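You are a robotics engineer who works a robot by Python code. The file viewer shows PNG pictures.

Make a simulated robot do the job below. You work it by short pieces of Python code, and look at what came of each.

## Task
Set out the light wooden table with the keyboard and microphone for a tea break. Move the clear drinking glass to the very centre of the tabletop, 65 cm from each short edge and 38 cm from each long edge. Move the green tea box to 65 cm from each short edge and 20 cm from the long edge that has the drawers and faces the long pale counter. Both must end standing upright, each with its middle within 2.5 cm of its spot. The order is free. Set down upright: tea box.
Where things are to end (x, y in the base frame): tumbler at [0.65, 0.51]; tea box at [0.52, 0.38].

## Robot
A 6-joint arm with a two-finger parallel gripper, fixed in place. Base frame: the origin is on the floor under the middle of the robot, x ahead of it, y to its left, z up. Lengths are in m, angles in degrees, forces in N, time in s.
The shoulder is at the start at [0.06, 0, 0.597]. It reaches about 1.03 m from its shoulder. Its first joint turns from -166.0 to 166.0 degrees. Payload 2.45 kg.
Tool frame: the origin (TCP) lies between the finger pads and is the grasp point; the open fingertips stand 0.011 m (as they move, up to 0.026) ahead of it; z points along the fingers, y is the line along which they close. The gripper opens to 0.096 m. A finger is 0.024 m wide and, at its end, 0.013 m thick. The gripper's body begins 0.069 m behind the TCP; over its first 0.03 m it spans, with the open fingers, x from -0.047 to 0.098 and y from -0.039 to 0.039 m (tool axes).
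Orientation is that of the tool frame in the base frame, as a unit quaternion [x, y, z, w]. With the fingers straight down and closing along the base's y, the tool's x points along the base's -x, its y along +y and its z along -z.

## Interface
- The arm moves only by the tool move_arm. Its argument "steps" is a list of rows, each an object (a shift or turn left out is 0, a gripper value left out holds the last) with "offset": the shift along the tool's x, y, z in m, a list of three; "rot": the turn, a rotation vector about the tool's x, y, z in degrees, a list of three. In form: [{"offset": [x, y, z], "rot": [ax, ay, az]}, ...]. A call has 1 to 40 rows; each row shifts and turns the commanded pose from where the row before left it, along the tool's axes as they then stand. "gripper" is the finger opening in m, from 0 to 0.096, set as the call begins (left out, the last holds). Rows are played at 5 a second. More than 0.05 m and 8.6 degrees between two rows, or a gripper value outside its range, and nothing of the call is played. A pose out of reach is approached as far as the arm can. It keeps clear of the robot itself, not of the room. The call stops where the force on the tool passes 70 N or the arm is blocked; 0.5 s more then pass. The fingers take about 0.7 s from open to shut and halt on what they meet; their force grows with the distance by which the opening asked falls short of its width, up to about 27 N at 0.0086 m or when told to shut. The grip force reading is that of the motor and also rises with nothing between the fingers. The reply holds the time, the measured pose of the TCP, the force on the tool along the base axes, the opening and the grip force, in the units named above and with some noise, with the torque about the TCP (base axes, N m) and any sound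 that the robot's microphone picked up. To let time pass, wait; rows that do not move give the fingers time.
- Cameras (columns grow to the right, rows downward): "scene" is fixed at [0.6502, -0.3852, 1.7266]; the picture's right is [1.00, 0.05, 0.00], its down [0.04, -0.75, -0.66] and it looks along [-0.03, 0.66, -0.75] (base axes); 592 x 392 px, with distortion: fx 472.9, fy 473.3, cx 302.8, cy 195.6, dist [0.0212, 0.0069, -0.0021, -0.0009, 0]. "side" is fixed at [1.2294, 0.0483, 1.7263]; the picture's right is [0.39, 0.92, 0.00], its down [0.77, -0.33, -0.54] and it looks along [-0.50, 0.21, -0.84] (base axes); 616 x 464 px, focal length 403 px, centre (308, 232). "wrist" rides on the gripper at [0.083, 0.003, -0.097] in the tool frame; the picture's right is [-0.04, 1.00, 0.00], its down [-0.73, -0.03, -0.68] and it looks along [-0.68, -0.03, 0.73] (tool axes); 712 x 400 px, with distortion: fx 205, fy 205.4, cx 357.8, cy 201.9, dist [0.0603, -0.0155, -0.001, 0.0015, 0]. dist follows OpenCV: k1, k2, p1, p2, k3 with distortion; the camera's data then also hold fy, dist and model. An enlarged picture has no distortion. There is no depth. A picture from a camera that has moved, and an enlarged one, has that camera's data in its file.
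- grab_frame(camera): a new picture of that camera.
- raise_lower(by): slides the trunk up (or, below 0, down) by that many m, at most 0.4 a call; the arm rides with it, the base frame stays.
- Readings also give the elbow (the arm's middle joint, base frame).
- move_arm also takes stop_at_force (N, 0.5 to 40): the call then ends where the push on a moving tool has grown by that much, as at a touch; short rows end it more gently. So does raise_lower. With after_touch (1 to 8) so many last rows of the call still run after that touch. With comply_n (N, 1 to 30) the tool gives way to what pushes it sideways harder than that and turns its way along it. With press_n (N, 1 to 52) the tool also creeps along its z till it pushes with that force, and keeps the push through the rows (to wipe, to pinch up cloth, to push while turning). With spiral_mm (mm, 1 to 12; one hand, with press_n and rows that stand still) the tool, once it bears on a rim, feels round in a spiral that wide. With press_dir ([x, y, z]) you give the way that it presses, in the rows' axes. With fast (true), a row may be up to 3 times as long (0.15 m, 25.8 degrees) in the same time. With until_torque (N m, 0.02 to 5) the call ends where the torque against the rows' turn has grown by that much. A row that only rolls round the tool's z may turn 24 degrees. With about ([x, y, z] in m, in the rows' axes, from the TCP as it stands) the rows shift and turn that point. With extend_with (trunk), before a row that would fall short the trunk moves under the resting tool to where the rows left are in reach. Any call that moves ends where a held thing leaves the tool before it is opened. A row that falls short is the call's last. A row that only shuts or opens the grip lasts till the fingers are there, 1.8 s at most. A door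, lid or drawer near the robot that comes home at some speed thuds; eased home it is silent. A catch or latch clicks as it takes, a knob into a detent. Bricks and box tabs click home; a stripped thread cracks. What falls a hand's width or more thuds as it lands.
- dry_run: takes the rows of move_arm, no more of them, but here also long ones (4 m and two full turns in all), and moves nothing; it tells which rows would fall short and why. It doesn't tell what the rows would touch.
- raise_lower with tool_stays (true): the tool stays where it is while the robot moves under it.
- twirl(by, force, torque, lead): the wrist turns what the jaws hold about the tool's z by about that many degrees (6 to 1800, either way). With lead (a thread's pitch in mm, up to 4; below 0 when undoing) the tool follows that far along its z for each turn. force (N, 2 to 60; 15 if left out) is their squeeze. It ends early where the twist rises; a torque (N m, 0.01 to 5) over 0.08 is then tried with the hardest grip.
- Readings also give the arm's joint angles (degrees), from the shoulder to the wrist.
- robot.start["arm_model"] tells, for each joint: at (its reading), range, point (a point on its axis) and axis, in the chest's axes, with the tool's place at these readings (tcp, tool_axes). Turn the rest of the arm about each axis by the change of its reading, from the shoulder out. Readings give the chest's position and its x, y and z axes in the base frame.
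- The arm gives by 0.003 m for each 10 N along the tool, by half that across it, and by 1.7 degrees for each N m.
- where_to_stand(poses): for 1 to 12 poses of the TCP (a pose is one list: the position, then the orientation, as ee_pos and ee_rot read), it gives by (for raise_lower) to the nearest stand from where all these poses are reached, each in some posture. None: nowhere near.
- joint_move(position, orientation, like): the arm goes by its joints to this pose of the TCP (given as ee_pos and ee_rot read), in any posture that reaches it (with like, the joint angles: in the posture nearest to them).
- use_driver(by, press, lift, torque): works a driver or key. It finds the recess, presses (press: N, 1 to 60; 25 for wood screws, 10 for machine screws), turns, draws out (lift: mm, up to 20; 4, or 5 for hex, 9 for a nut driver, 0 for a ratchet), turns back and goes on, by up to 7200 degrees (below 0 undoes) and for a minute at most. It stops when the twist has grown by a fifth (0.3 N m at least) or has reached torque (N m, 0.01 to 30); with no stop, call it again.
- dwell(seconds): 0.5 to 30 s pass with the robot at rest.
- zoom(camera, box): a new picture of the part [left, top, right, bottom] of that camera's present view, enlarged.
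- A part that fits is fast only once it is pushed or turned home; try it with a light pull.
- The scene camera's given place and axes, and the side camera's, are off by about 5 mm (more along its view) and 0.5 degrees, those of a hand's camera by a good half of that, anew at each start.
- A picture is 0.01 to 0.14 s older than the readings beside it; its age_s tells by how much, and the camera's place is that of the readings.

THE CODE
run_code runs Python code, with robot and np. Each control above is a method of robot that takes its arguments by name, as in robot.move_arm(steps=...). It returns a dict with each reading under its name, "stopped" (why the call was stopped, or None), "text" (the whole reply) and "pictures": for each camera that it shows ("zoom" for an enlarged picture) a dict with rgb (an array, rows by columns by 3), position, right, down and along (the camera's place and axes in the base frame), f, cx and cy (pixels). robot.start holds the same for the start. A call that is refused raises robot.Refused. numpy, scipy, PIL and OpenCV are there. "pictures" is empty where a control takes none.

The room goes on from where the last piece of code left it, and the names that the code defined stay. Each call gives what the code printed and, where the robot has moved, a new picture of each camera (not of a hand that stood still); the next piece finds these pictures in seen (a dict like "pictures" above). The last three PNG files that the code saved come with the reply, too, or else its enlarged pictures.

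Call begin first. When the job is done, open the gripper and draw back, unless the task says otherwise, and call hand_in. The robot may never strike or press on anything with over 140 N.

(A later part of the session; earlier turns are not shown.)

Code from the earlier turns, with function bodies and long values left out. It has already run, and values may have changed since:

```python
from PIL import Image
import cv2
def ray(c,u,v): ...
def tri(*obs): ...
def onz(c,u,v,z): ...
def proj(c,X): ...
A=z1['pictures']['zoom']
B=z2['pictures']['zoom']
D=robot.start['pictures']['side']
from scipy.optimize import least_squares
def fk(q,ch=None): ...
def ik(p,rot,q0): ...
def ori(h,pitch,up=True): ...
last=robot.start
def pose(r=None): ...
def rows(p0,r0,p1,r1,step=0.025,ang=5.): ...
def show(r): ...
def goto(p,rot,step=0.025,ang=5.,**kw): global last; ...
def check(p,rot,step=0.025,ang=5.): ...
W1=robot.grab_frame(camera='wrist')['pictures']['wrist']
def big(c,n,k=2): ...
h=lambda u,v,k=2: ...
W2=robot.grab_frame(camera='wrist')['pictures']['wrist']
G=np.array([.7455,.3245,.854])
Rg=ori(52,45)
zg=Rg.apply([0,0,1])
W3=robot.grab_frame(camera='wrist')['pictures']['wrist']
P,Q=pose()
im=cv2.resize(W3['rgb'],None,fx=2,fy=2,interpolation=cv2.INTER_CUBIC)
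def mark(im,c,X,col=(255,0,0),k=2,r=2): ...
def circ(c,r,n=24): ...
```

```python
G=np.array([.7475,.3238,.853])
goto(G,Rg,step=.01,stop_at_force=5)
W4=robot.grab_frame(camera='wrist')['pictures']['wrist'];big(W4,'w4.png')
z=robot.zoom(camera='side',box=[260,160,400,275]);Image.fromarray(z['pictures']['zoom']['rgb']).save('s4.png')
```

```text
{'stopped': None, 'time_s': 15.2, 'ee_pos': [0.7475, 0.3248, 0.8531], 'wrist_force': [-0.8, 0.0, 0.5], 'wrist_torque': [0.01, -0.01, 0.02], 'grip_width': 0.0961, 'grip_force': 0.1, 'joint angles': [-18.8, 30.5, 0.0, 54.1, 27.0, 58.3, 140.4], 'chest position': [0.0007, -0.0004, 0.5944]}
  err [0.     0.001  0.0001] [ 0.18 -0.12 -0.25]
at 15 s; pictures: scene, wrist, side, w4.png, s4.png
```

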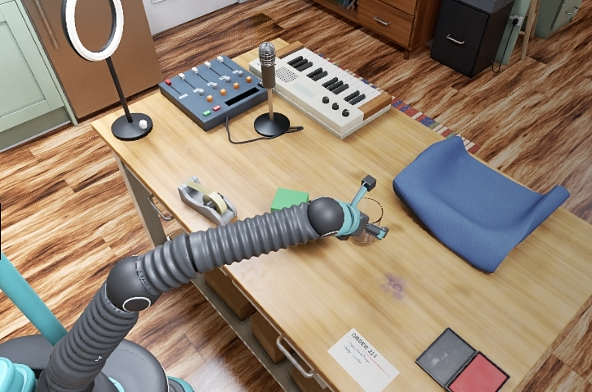

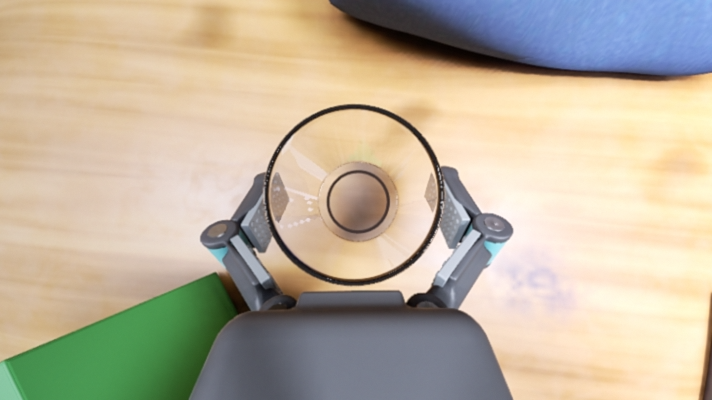

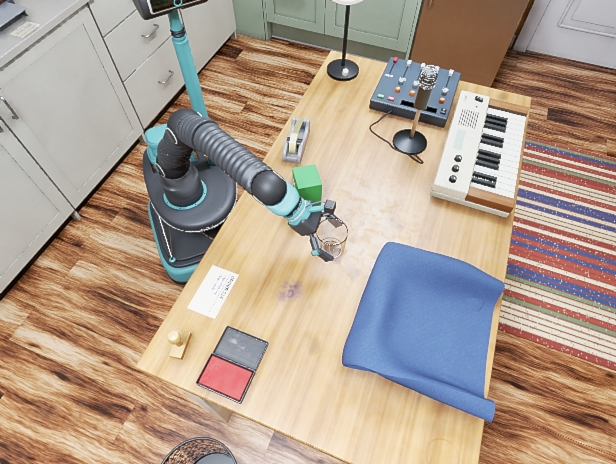

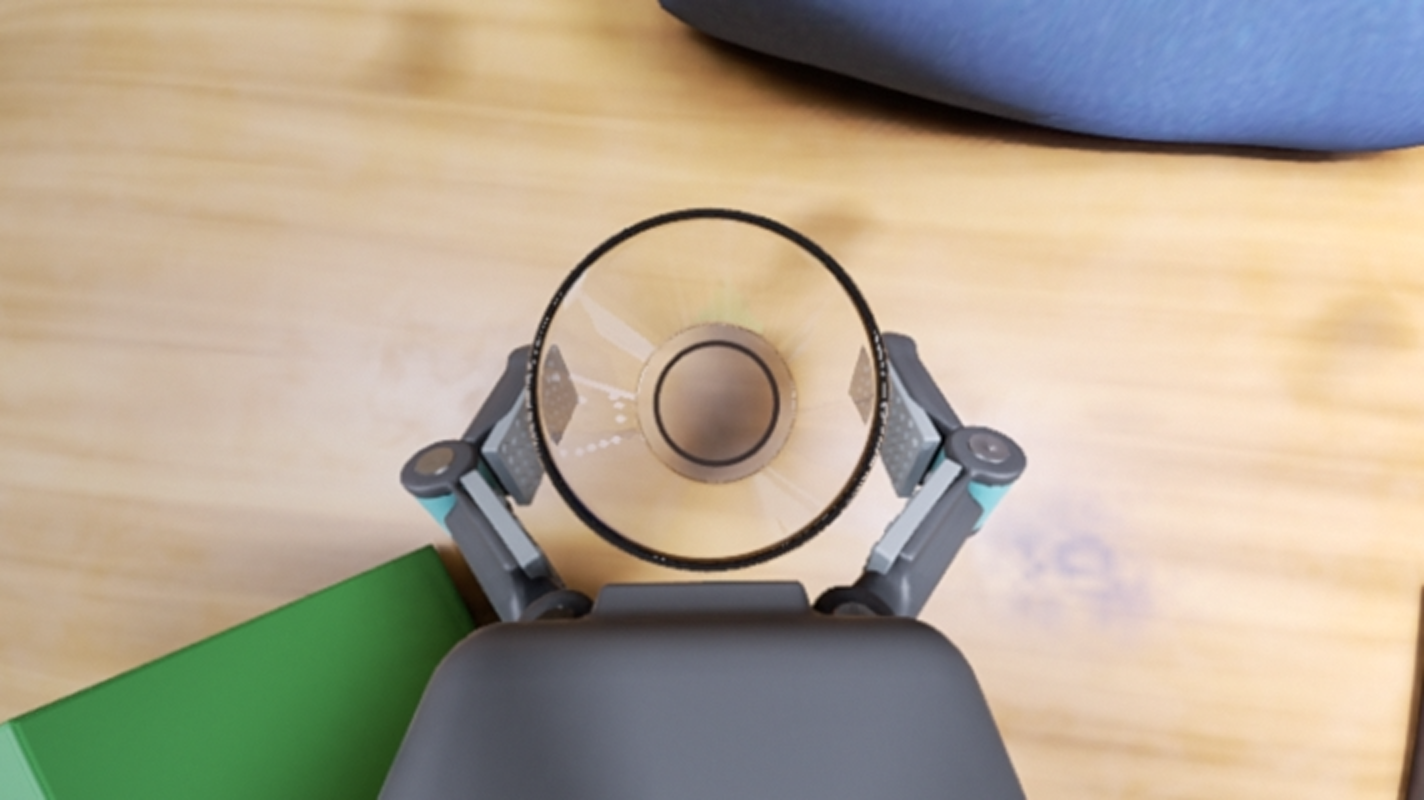

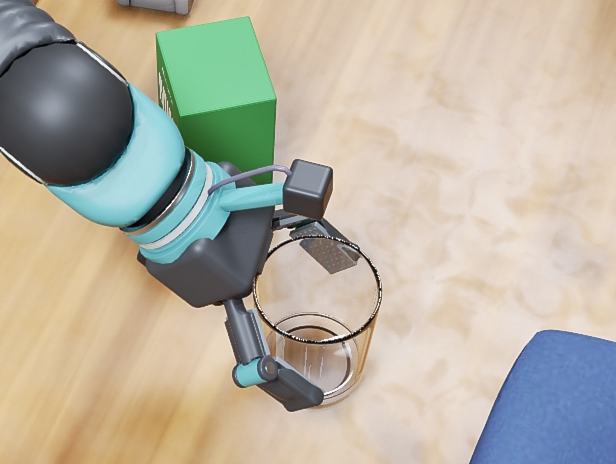

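```python
def grip(w,n=5):
    global last
    last=robot.move_arm(steps=[{'offset':[0,0,0],'rot':[0,0,0]}]*n,gripper=w);show(last)
grip(.080)
grip(.0685)
```

```text
{'stopped': None, 'time_s': 16.7, 'ee_pos': [0.7475, 0.3231, 0.8533], 'wrist_force': [-0.8, 0.3, 0.0], 'wrist_torque': [0.02, 0.03, 0.0], 'grip_width': 0.0802, 'grip_force': 0.0, 'joint angles': [-18.7, 30.4, 0.0, 54.2, 27.1, 58.3, 140.3], 'chest position': [0.0007, -0.0004, 0.5944]}
{'stopped': None, 'time_s': 18.3, 'ee_pos': [0.7482, 0.3236, 0.8541], 'wrist_force': [-0.5, 0.4, 0.5], 'wrist_torque': [-0.03, -0.14, 0.01], 'grip_width': 0.0761, 'grip_force': 21.3, 'joint angles': [-18.8, 30.7, 0.0, 53.5, 26.7, 58.8, 140.7], 'chest position': [0.0006, -0.0004, 0.5944]}
at 18 s; pictures: scene, wrist, side
```

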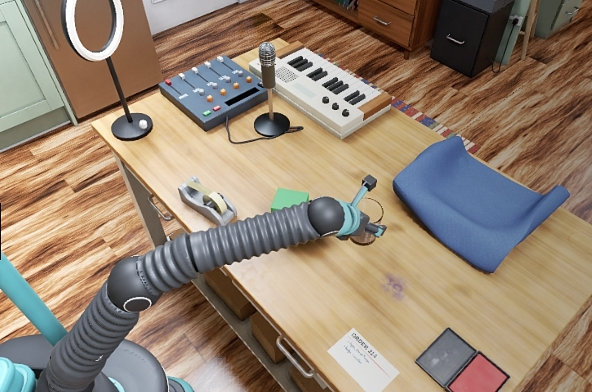

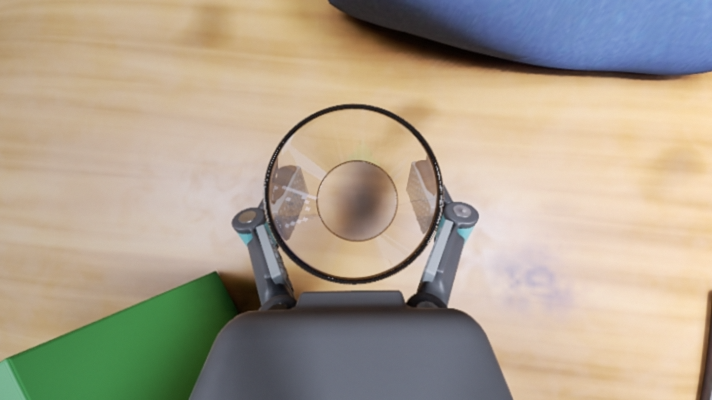

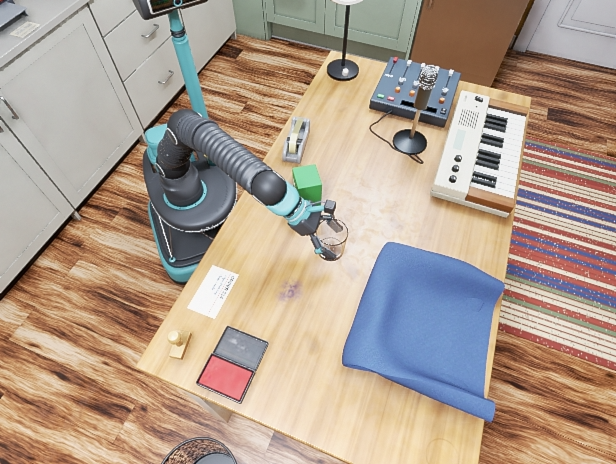

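```python
Pg=pose()[0].copy()
goto([.748,.3236,.924],Rg,step=.01)
r=robot.dwell(seconds=0.8);show(r);last=r
W5=robot.grab_frame(camera='wrist')['pictures']['wrist'];big(W5,'w5.png')
z=robot.zoom(camera='side',box=[260,160,400,275]);Image.fromarray(z['pictures']['zoom']['rgb']).save('s5.png')
check([.652,.512,.924],Rg,step=.015)
```

```text
{'stopped': None, 'time_s': 20.2, 'ee_pos': [0.7472, 0.3216, 0.9256], 'wrist_force': [0.0, -0.6, -2.5], 'wrist_torque': [-0.02, 0.01, -0.02], 'grip_width': 0.078, 'grip_force': 27.1, 'joint angles': [-18.5, 36.3, 0.0, 32.9, 24.4, 72.5, 147.3], 'chest position': [0.0007, -0.0003, 0.5944]}
  err [-0.0008 -0.002   0.0016] [0.26 0.1  0.01]
{'stopped': None, 'time_s': 21.0, 'ee_pos': [0.7478, 0.3218, 0.9232], 'wrist_force': [0.3, 0.8, -2.4], 'wrist_torque': [-0.02, -0.01, -0.01], 'grip_width': 0.078, 'grip_force': 26.9, 'joint angles': [-18.5, 36.0, 0.0, 33.4, 24.4, 72.3, 147.2], 'chest position': [0.0007, -0.0003, 0.5944]}
[0.7414 0.3345 0.9233] [-20.  35.   0.  35.  24.  71. 148.] 0.0
[0.7223 0.3725 0.9234] [-24.  34.   0.  37.  21.  69. 151.] 0.0
[0.7031 0.4106 0.9236] [-28.  34.   0.  37.  18.  67. 155.] 0.0
[0.6839 0.4486 0.9237] [-32.  35.   0.  36.  16.  67. 159.] 0.0
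[0.6648 0.4866 0.9239] [-36.  36.   0.  33.  13.  67. 163.] 0.0
[0.652 0.512 0.924] [-38.  38.   0.  30.  11.  68. 166.] 0.0
15 every row is in reach
at 21 s; pictures: scene, wrist, side, w5.png, s5.png
```

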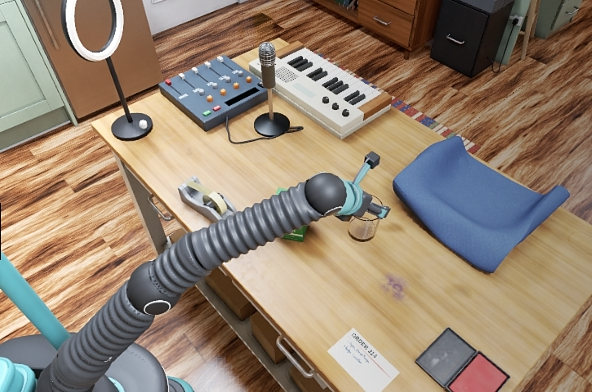

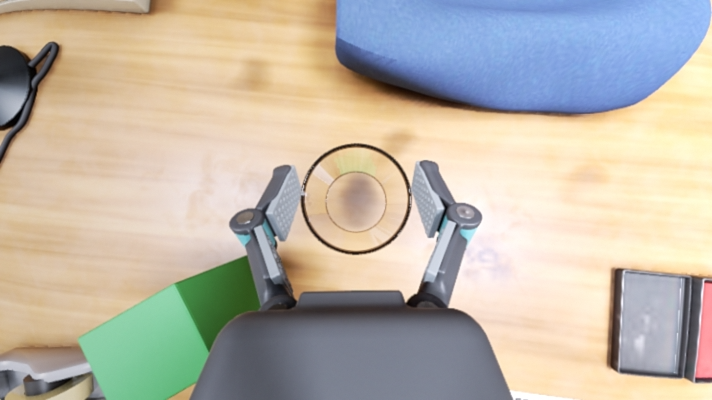

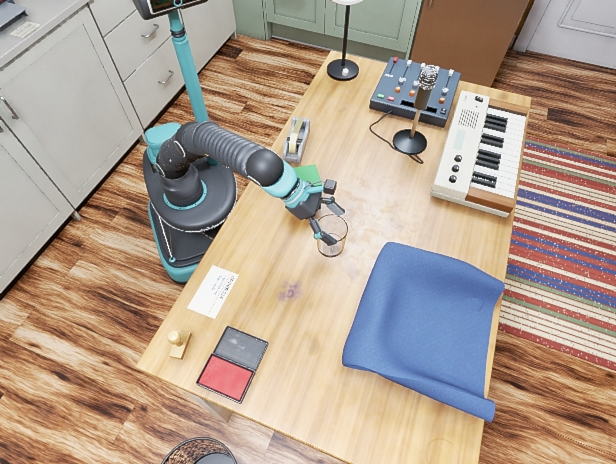

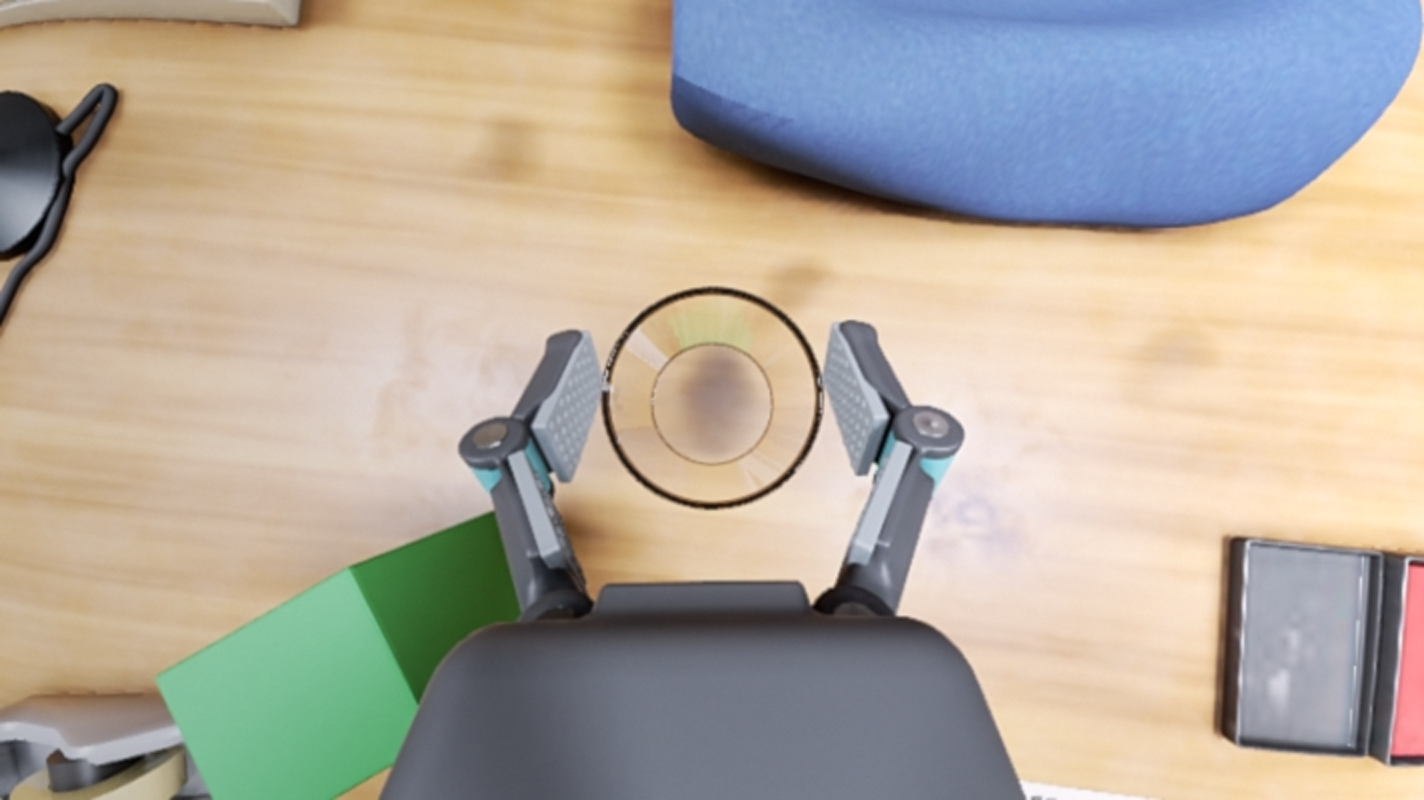

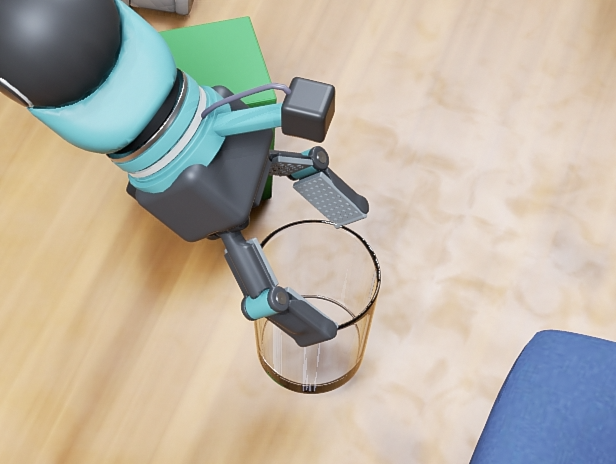

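```python
P,Q=pose()
goto(P+[0,0,-.022],Rg,step=.002,stop_at_force=1.8)
print(last['text'])
r=robot.dwell(seconds=0.6);show(r);last=r
W6=robot.grab_frame(camera='wrist')['pictures']['wrist'];big(W6,'w6.png')
z=robot.zoom(camera='side',box=[260,160,400,275]);Image.fromarray(z['pictures']['zoom']['rgb']).save('s6.png')
z=robot.zoom(camera='scene',box=[310,160,430,260]);Image.fromarray(z['pictures']['zoom']['rgb']).save('c6.png')
```

```text
{'stopped': "stopped in row 9: the force on the tool changed by as much as was asked; the commanded pose now lies on the row's line, as far along as the tool got", 'time_s': 23.4, 'ee_pos': [0.7474, 0.3237, 0.9113], 'wrist_force': [0.3, -1.4, -2.1], 'wrist_torque': [-0.03, 0.0, -0.04], 'grip_width': 0.078, 'grip_force': 26.4, 'joint angles': [-18.6, 34.3, 0.0, 38.7, 24.8, 69.1, 145.8], 'chest position': [0.0007, -0.0003, 0.5944]}
  err [-0.0004  0.0019  0.0101] [0.26 0.1  0.01]
time_s: 23.4
ee_pos: [0.7474, 0.3237, 0.9113]
ee_rot: [0.83, 0.404, 0.344, -0.17]
wrist_force: [0.3, -1.4, -2.1]
wrist_torque: [-0.03, 0.0, -0.04]
grip_width: 0.078
grip_force: 26.4
joint angles: [-18.6, 34.3, 0.0, 38.7, 24.8, 69.1, 145.8]
elbow: [0.314, 0.0884, 0.9149]
joints allow a turn about the tool's z of: [20.0, -310.0]
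trunk travel left (down, up): [-0.13, 0.02]
chest position: [0.0007, -0.0003, 0.5944]
chest axes: [[1.0, 0.0, -0.0002], [0.0, 1.0, -0.0002], [0.0002, 0.0002, 1.0]]
stopped in row 9: the force on the tool changed by as much as was asked; the commanded pose now lies on the row's line, as far along as the tool got
{'stopped': None, 'time_s': 24.0, 'ee_pos': [0.7475, 0.3237, 0.9113], 'wrist_force': [0.2, 1.1, -2.9], 'wrist_torque': [-0.04, -0.02, 0.02], 'grip_width': 0.078, 'grip_force': 26.5, 'joint angles': [-18.6, 34.3, 0.0, 38.7, 24.8, 69.0, 145.8], 'chest position': [0.0007, -0.0003, 0.5944]}
at 24 s; pictures: scene, wrist, side, w6.png, s6.png, c6.png
```

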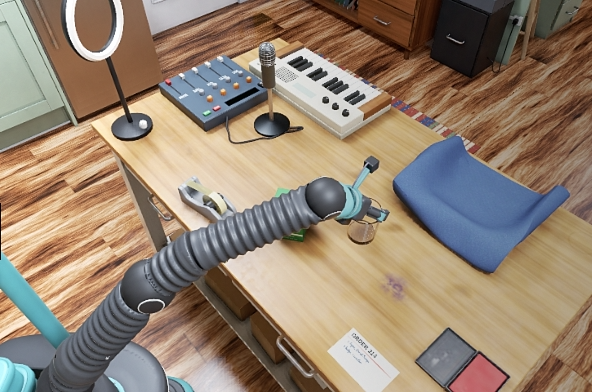

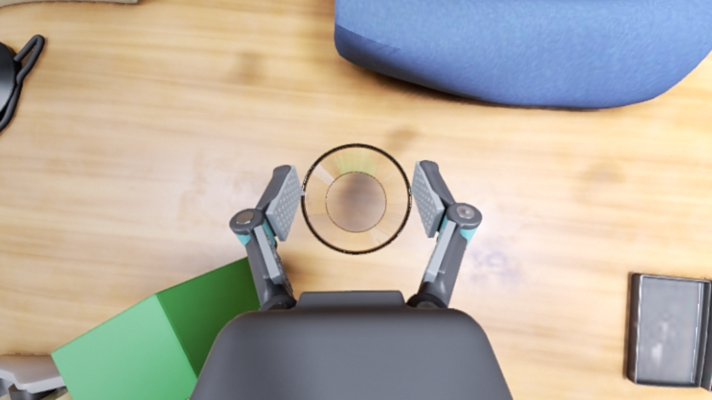

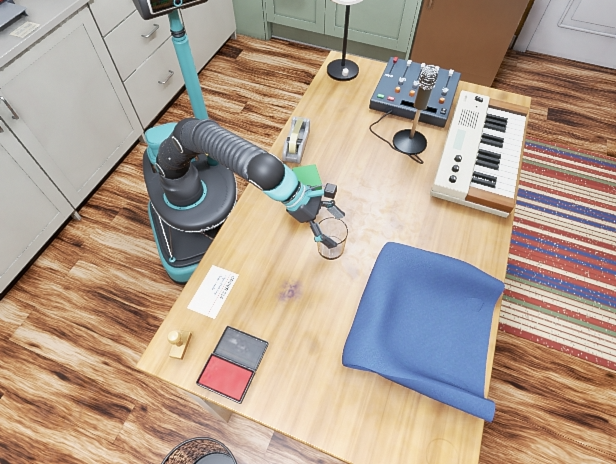

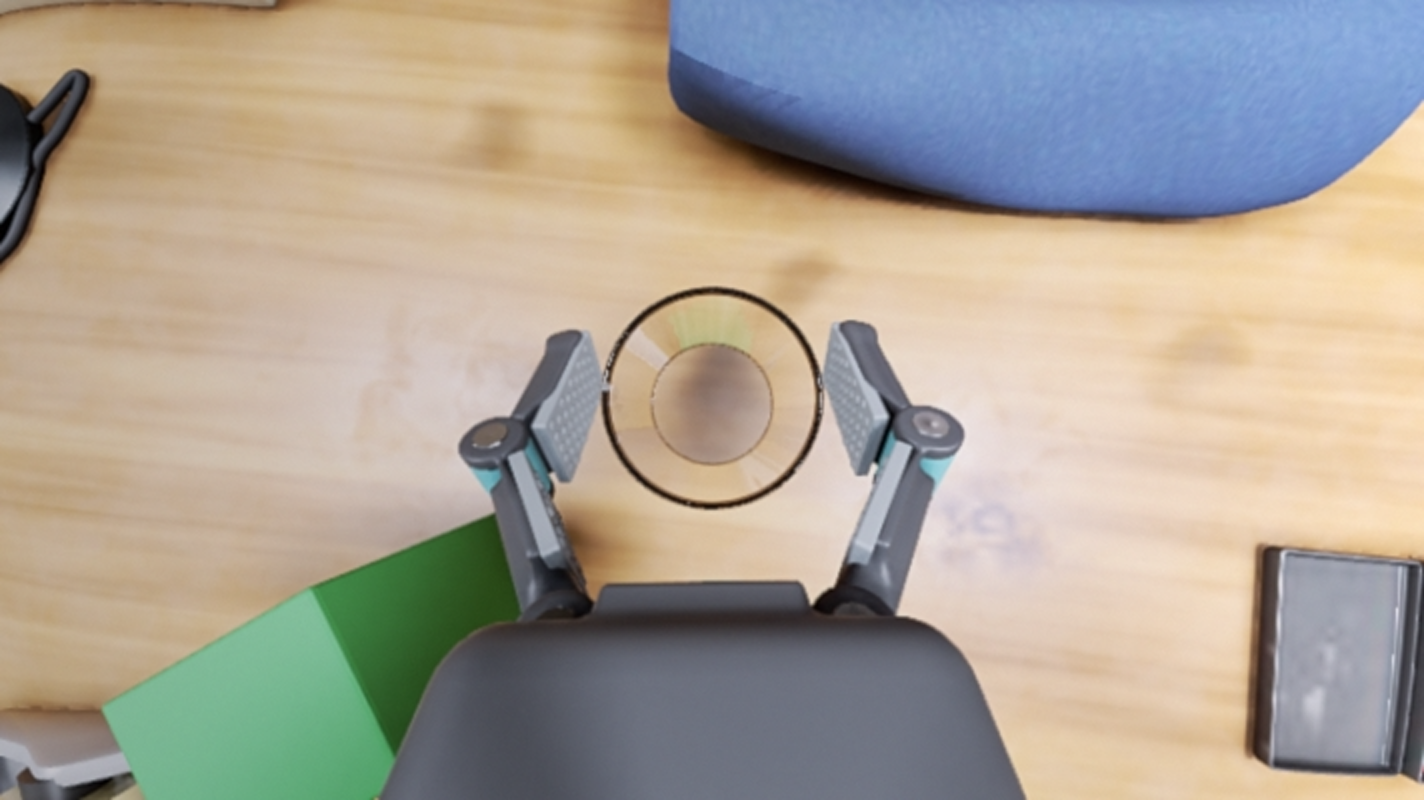

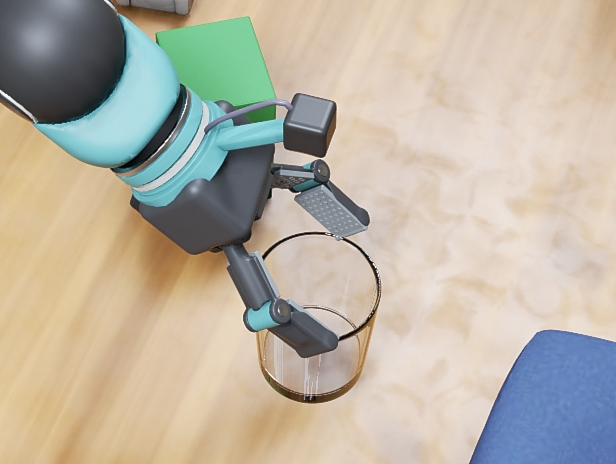

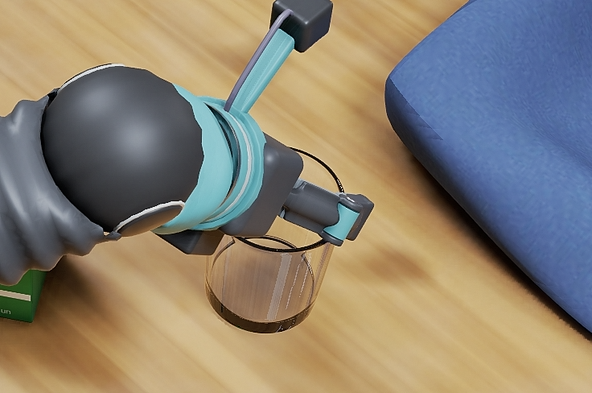

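```python
def dz(d,n=1,**kw):
    global last
    P,Q=pose()
    st=[{'offset':Q.inv().apply([0,0,d/n]).tolist(),'rot':[0,0,0]}]*n+[{'offset':[0,0,0],'rot':[0,0,0]}]*4
    last=robot.move_arm(steps=st,**kw);show(last)
for i in range(4):
    dz(-.002)
    if last['wrist_force'][2]>-0.8:break
W6=robot.grab_frame(camera='wrist')['pictures']['wrist'];big(W6,'w6.png')
z=robot.zoom(camera='side',box=[260,160,400,275]);Image.fromarray(z['pictures']['zoom']['rgb']).save('s6.png')
```

```text
{'stopped': None, 'time_s': 25.0, 'ee_pos': [0.7472, 0.3233, 0.9113], 'wrist_force': [-0.5, 1.9, 2.3], 'wrist_torque': [0.02, -0.06, -0.03], 'grip_width': 0.078, 'grip_force': 26.8, 'joint angles': [-18.6, 34.1, 0.0, 39.2, 25.0, 68.6, 145.5], 'chest position': [0.0006, -0.0004, 0.5944]}
at 25 s; pictures: scene, wrist, side, w6.png, s6.png
```

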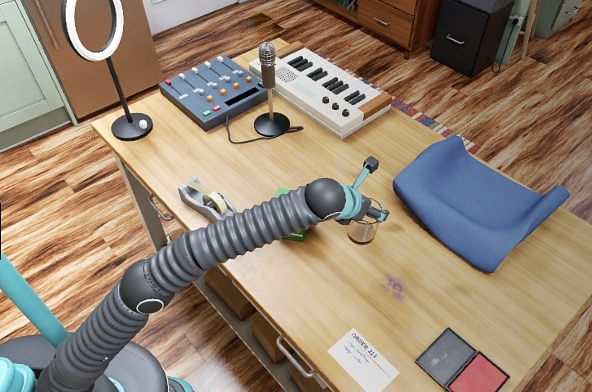

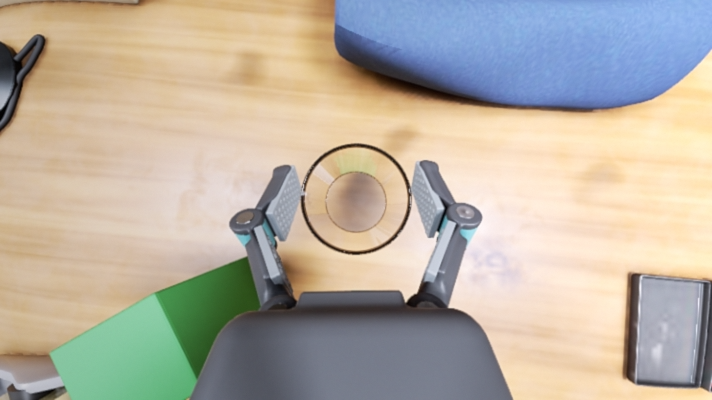

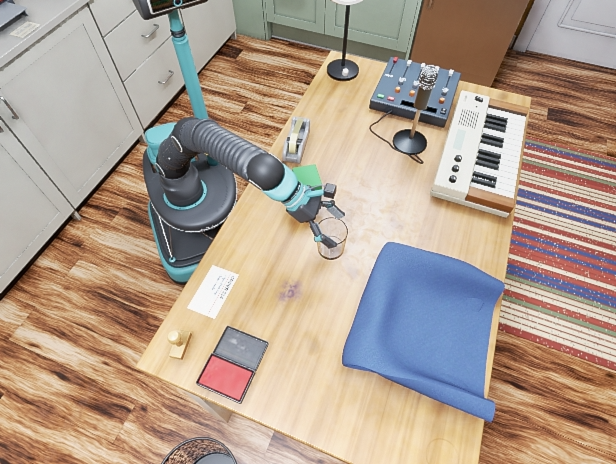

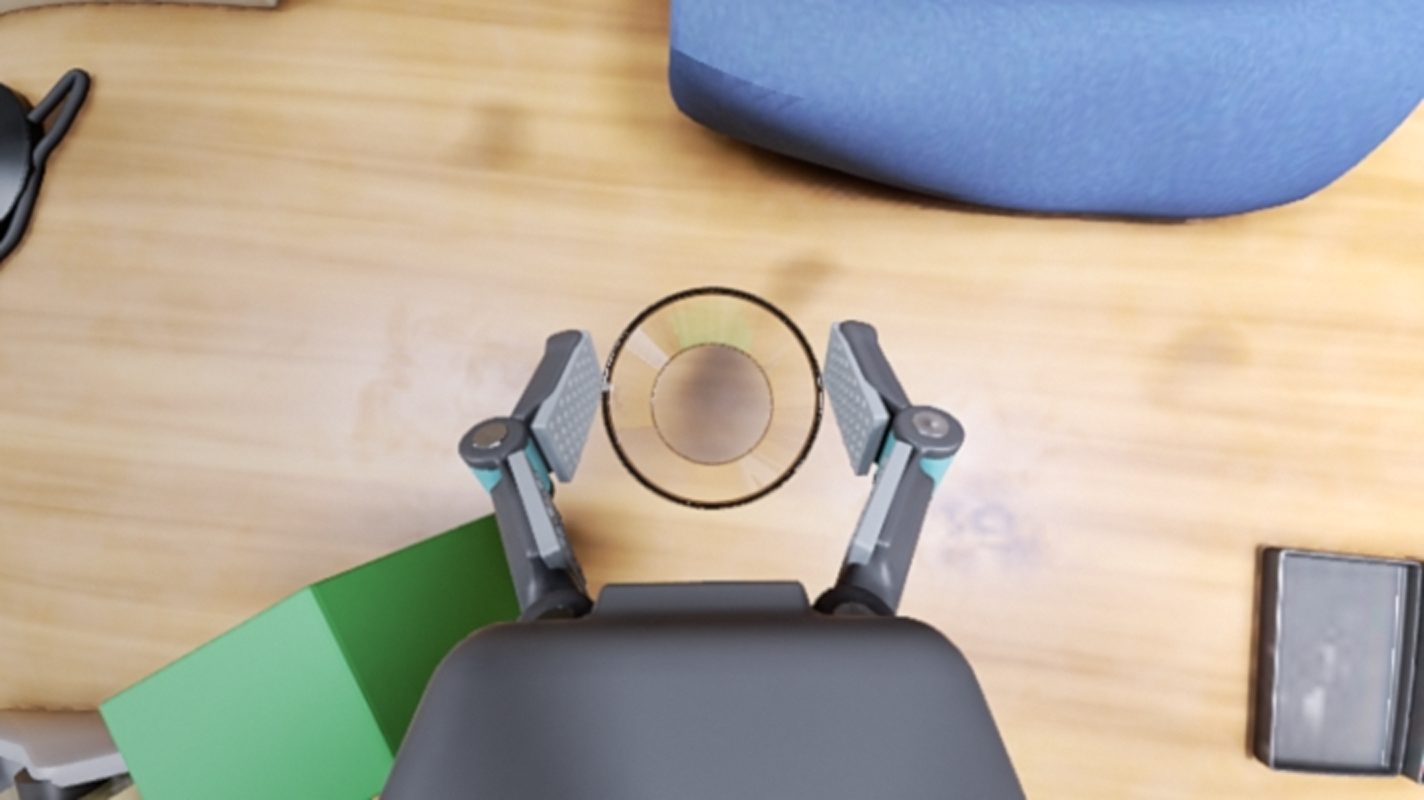

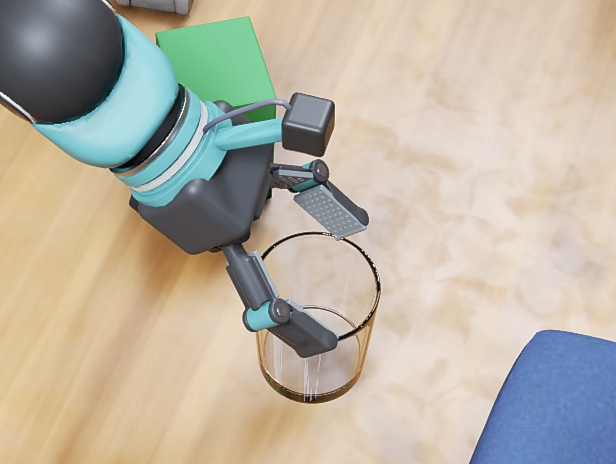

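```python
grip(.084);grip(.096)
W7=robot.grab_frame(camera='wrist')['pictures']['wrist'];big(W7,'w7.png')
z=robot.zoom(camera='side',box=[285,195,375,275]);Image.fromarray(z['pictures']['zoom']['rgb']).save('s7.png')
def fitrim(c,guess,zr=.889,r0=.038):
    g=c['rgb'].astype(float).sum(2);pts=[]
    from scipy.ndimage import map_coordinates
    for a in np.linspace(0,2*np.pi,72,endpoint=False):
        rr=np.linspace(r0-.008,r0+.008,65)
        X=np.stack([guess[0]+rr*np.cos(a),guess[1]+rr*np.sin(a),np.full_like(rr,zr)],1)
        p=proj(c,X);v=map_coordinates(g,[p[:,1],p[:,0]],order=1)
        pts.append(X[np.argmin(v),:2])
    pts=np.array(pts)
    s=least_squares(lambda x:np.linalg.norm(pts-x[:2],axis=1)-x[2],[guess[0],guess[1],r0],loss='cauchy',f_scale=.0005)
    return s.x
print(fitrim(W3,[.7455,.3245]),fitrim(W4,[.7455,.3245]),fitrim(W7,[.7455,.3245]))
```

```text
{'stopped': None, 'time_s': 27.0, 'ee_pos': [0.7469, 0.3229, 0.9108], 'wrist_force': [0.2, -0.4, -0.6], 'wrist_torque': [0.02, -0.01, 0.01], 'grip_width': 0.0836, 'grip_force': 0.1, 'joint angles': [-18.6, 34.3, 0.0, 38.7, 24.9, 69.1, 145.7], 'chest position': [0.0007, -0.0004, 0.5944]}
{'stopped': None, 'time_s': 28.6, 'ee_pos': [0.747, 0.3231, 0.9106], 'wrist_force': [0.2, -0.5, -0.4], 'wrist_torque': [0.0, 0.0, -0.01], 'grip_width': 0.0957, 'grip_force': 0.0, 'joint angles': [-18.6, 34.3, 0.0, 38.7, 24.9, 69.1, 145.7], 'chest position': [0.0007, -0.0004, 0.5944]}
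[0.7454 0.3233 0.0386] [0.7451 0.3246 0.0382] [0.7426 0.3256 0.0385]
at 29 s; pictures: scene, wrist, side, w7.png, s7.png
```

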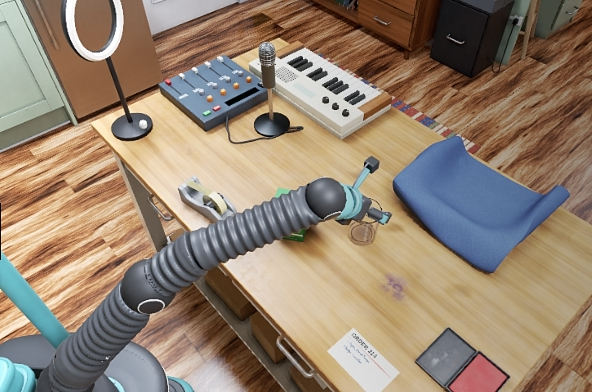

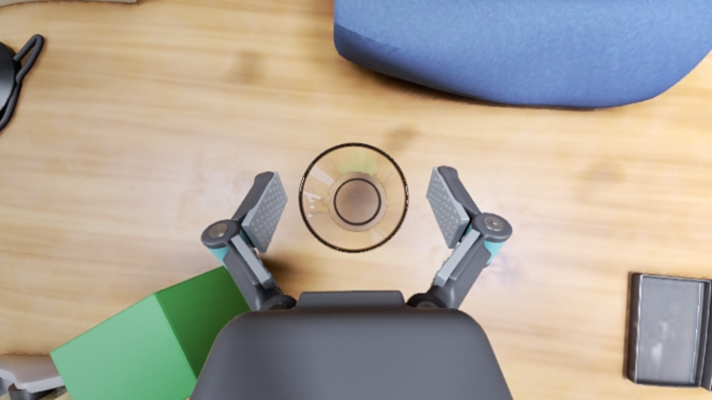

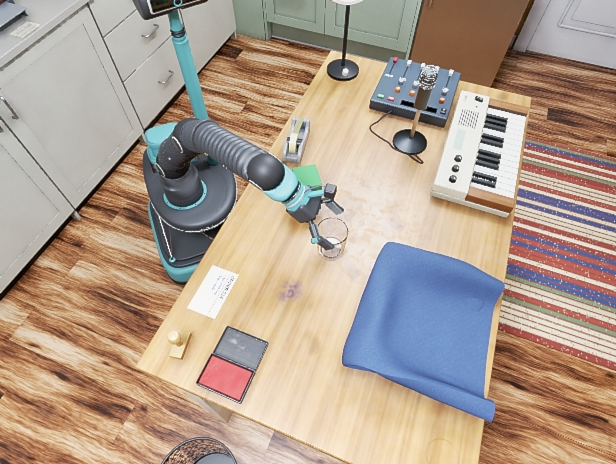

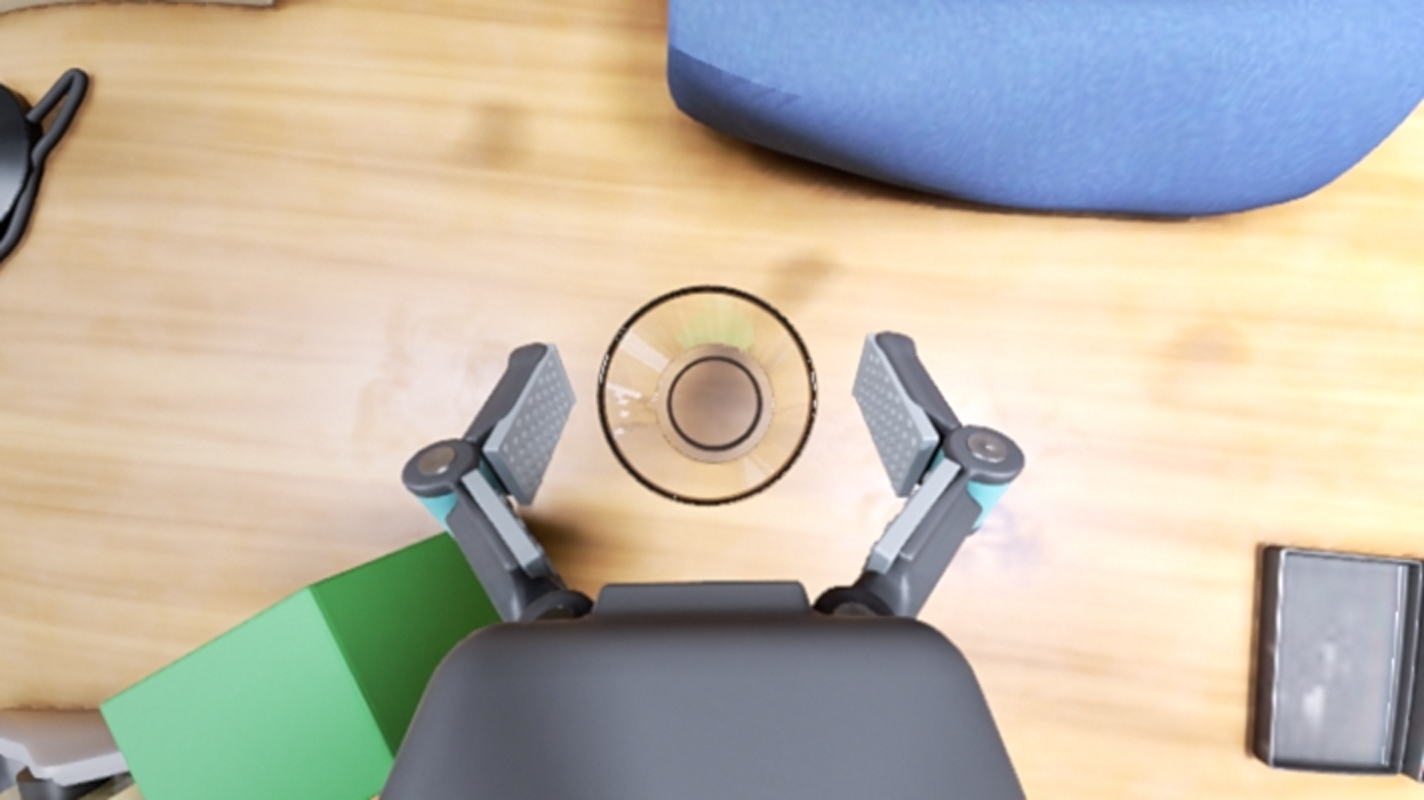

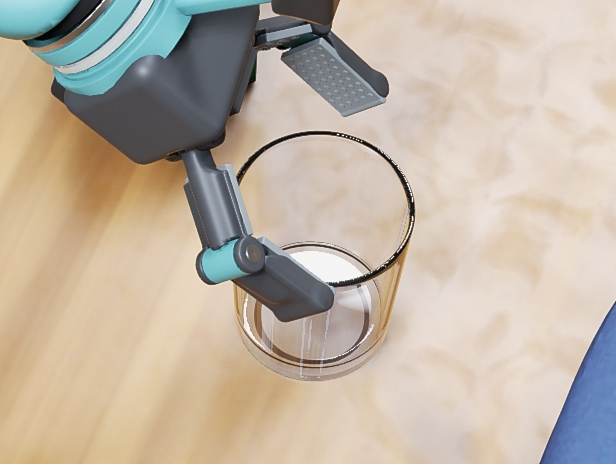

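```python
from scipy.ndimage import map_coordinates
def rimpx(c,g):
    im=c['rgb'].astype(float).sum(2);pts=[]
    for a in np.linspace(0,2*np.pi,90,endpoint=False):
        rr=np.linspace(g[2]*.8,g[2]*1.15,120)
        u=g[0]+rr*np.cos(a);v=g[1]+rr*np.sin(a)
        i=np.argmin(map_coordinates(im,[v,u],order=1));pts.append((u[i],v[i]))
    pts=np.array(pts)
    return least_squares(lambda x:np.linalg.norm(pts-x[:2],axis=1)-x[2],g,loss='cauchy',f_scale=.7).x
def wr():return robot.grab_frame(camera='wrist')['pictures']['wrist']
G=np.array([.7452,.3255,.858])
goto(G,Rg,step=.008,stop_at_force=6)
c=wr();g0=rimpx(c,[354,194,85]);print('open',g0)
grip(.081);grip(.06,7)
c=wr();g1=rimpx(c,g0);print('shut',g1);big(c,'w8.png')
z=robot.zoom(camera='side',box=[285,195,375,275]);Image.fromarray(z['pictures']['zoom']['rgb']).save('s8.png')
for i in range(3):
    dz(.0035,n=3)
    c=wr();print('lift',i,rimpx(c,g1))
big(c,'w9.png')
```

```text
{'stopped': None, 'time_s': 31.1, 'ee_pos': [0.7444, 0.3262, 0.8568], 'wrist_force': [-0.6, -0.1, -0.1], 'wrist_torque': [0.03, -0.02, -0.03], 'grip_width': 0.0957, 'grip_force': 0.1, 'joint angles': [-18.9, 30.2, 0.0, 53.9, 26.8, 58.8, 140.6], 'chest position': [0.0007, -0.0004, 0.5944]}
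  err [-0.0008  0.0007 -0.0012] [-0.06 -0.05 -0.01]
open [354.8835 192.6398  83.6483]
{'stopped': None, 'time_s': 32.7, 'ee_pos': [0.7444, 0.3264, 0.8567], 'wrist_force': [1.1, -0.1, 0.4], 'wrist_torque': [-0.01, -0.02, -0.01], 'grip_width': 0.0804, 'grip_force': 0.1, 'joint angles': [-18.9, 30.3, 0.0, 53.9, 26.7, 58.8, 140.6], 'chest position': [0.0007, -0.0004, 0.5944]}
{'stopped': None, 'time_s': 34.7, 'ee_pos': [0.7446, 0.3263, 0.8567], 'wrist_force': [0.8, -0.7, 0.7], 'wrist_torque': [0.0, -0.07, 0.0], 'grip_width': 0.0754, 'grip_force': 26.5, 'joint angles': [-19.0, 30.2, 0.0, 53.9, 26.7, 58.7, 140.6], 'chest position': [0.0007, -0.0004, 0.5944]}
shut [353.5817 193.1375  83.7235]
{'stopped': None, 'time_s': 36.2, 'ee_pos': [0.7459, 0.3257, 0.8592], 'wrist_force': [0.2, -0.2, -1.5], 'wrist_torque': [-0.02, 0.05, -0.02], 'grip_width': 0.0754, 'grip_force': 27.3, 'joint angles': [-19.0, 30.4, 0.0, 53.4, 26.6, 59.1, 140.8], 'chest position': [0.0007, -0.0003, 0.5944]}
lift 0 [353.494  193.1568  83.6035]
{'stopped': None, 'time_s': 37.7, 'ee_pos': [0.7445, 0.3266, 0.8617], 'wrist_force': [0.7, 0.1, -3.6], 'wrist_torque': [-0.02, -0.01, -0.01], 'grip_width': 0.0754, 'grip_force': 26.3, 'joint angles': [-19.0, 30.3, 0.0, 53.1, 26.5, 59.4, 141.0], 'chest position': [0.0007, -0.0003, 0.5944]}
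lift 1 [353.5598 193.1824  83.6482]
{'stopped': None, 'time_s': 39.2, 'ee_pos': [0.7443, 0.3254, 0.8657], 'wrist_force': [0.0, 0.3, -2.7], 'wrist_torque': [-0.01, 0.0, 0.0], 'grip_width': 0.0754, 'grip_force': 27.2, 'joint angles': [-19.0, 30.5, 0.0, 52.2, 26.3, 60.1, 141.4], 'chest position': [0.0007, -0.0003, 0.5944]}
lift 2 [353.5737 193.159   83.6801]
at 39 s; pictures: scene, wrist, side, w8.png, s8.png, w9.png
```

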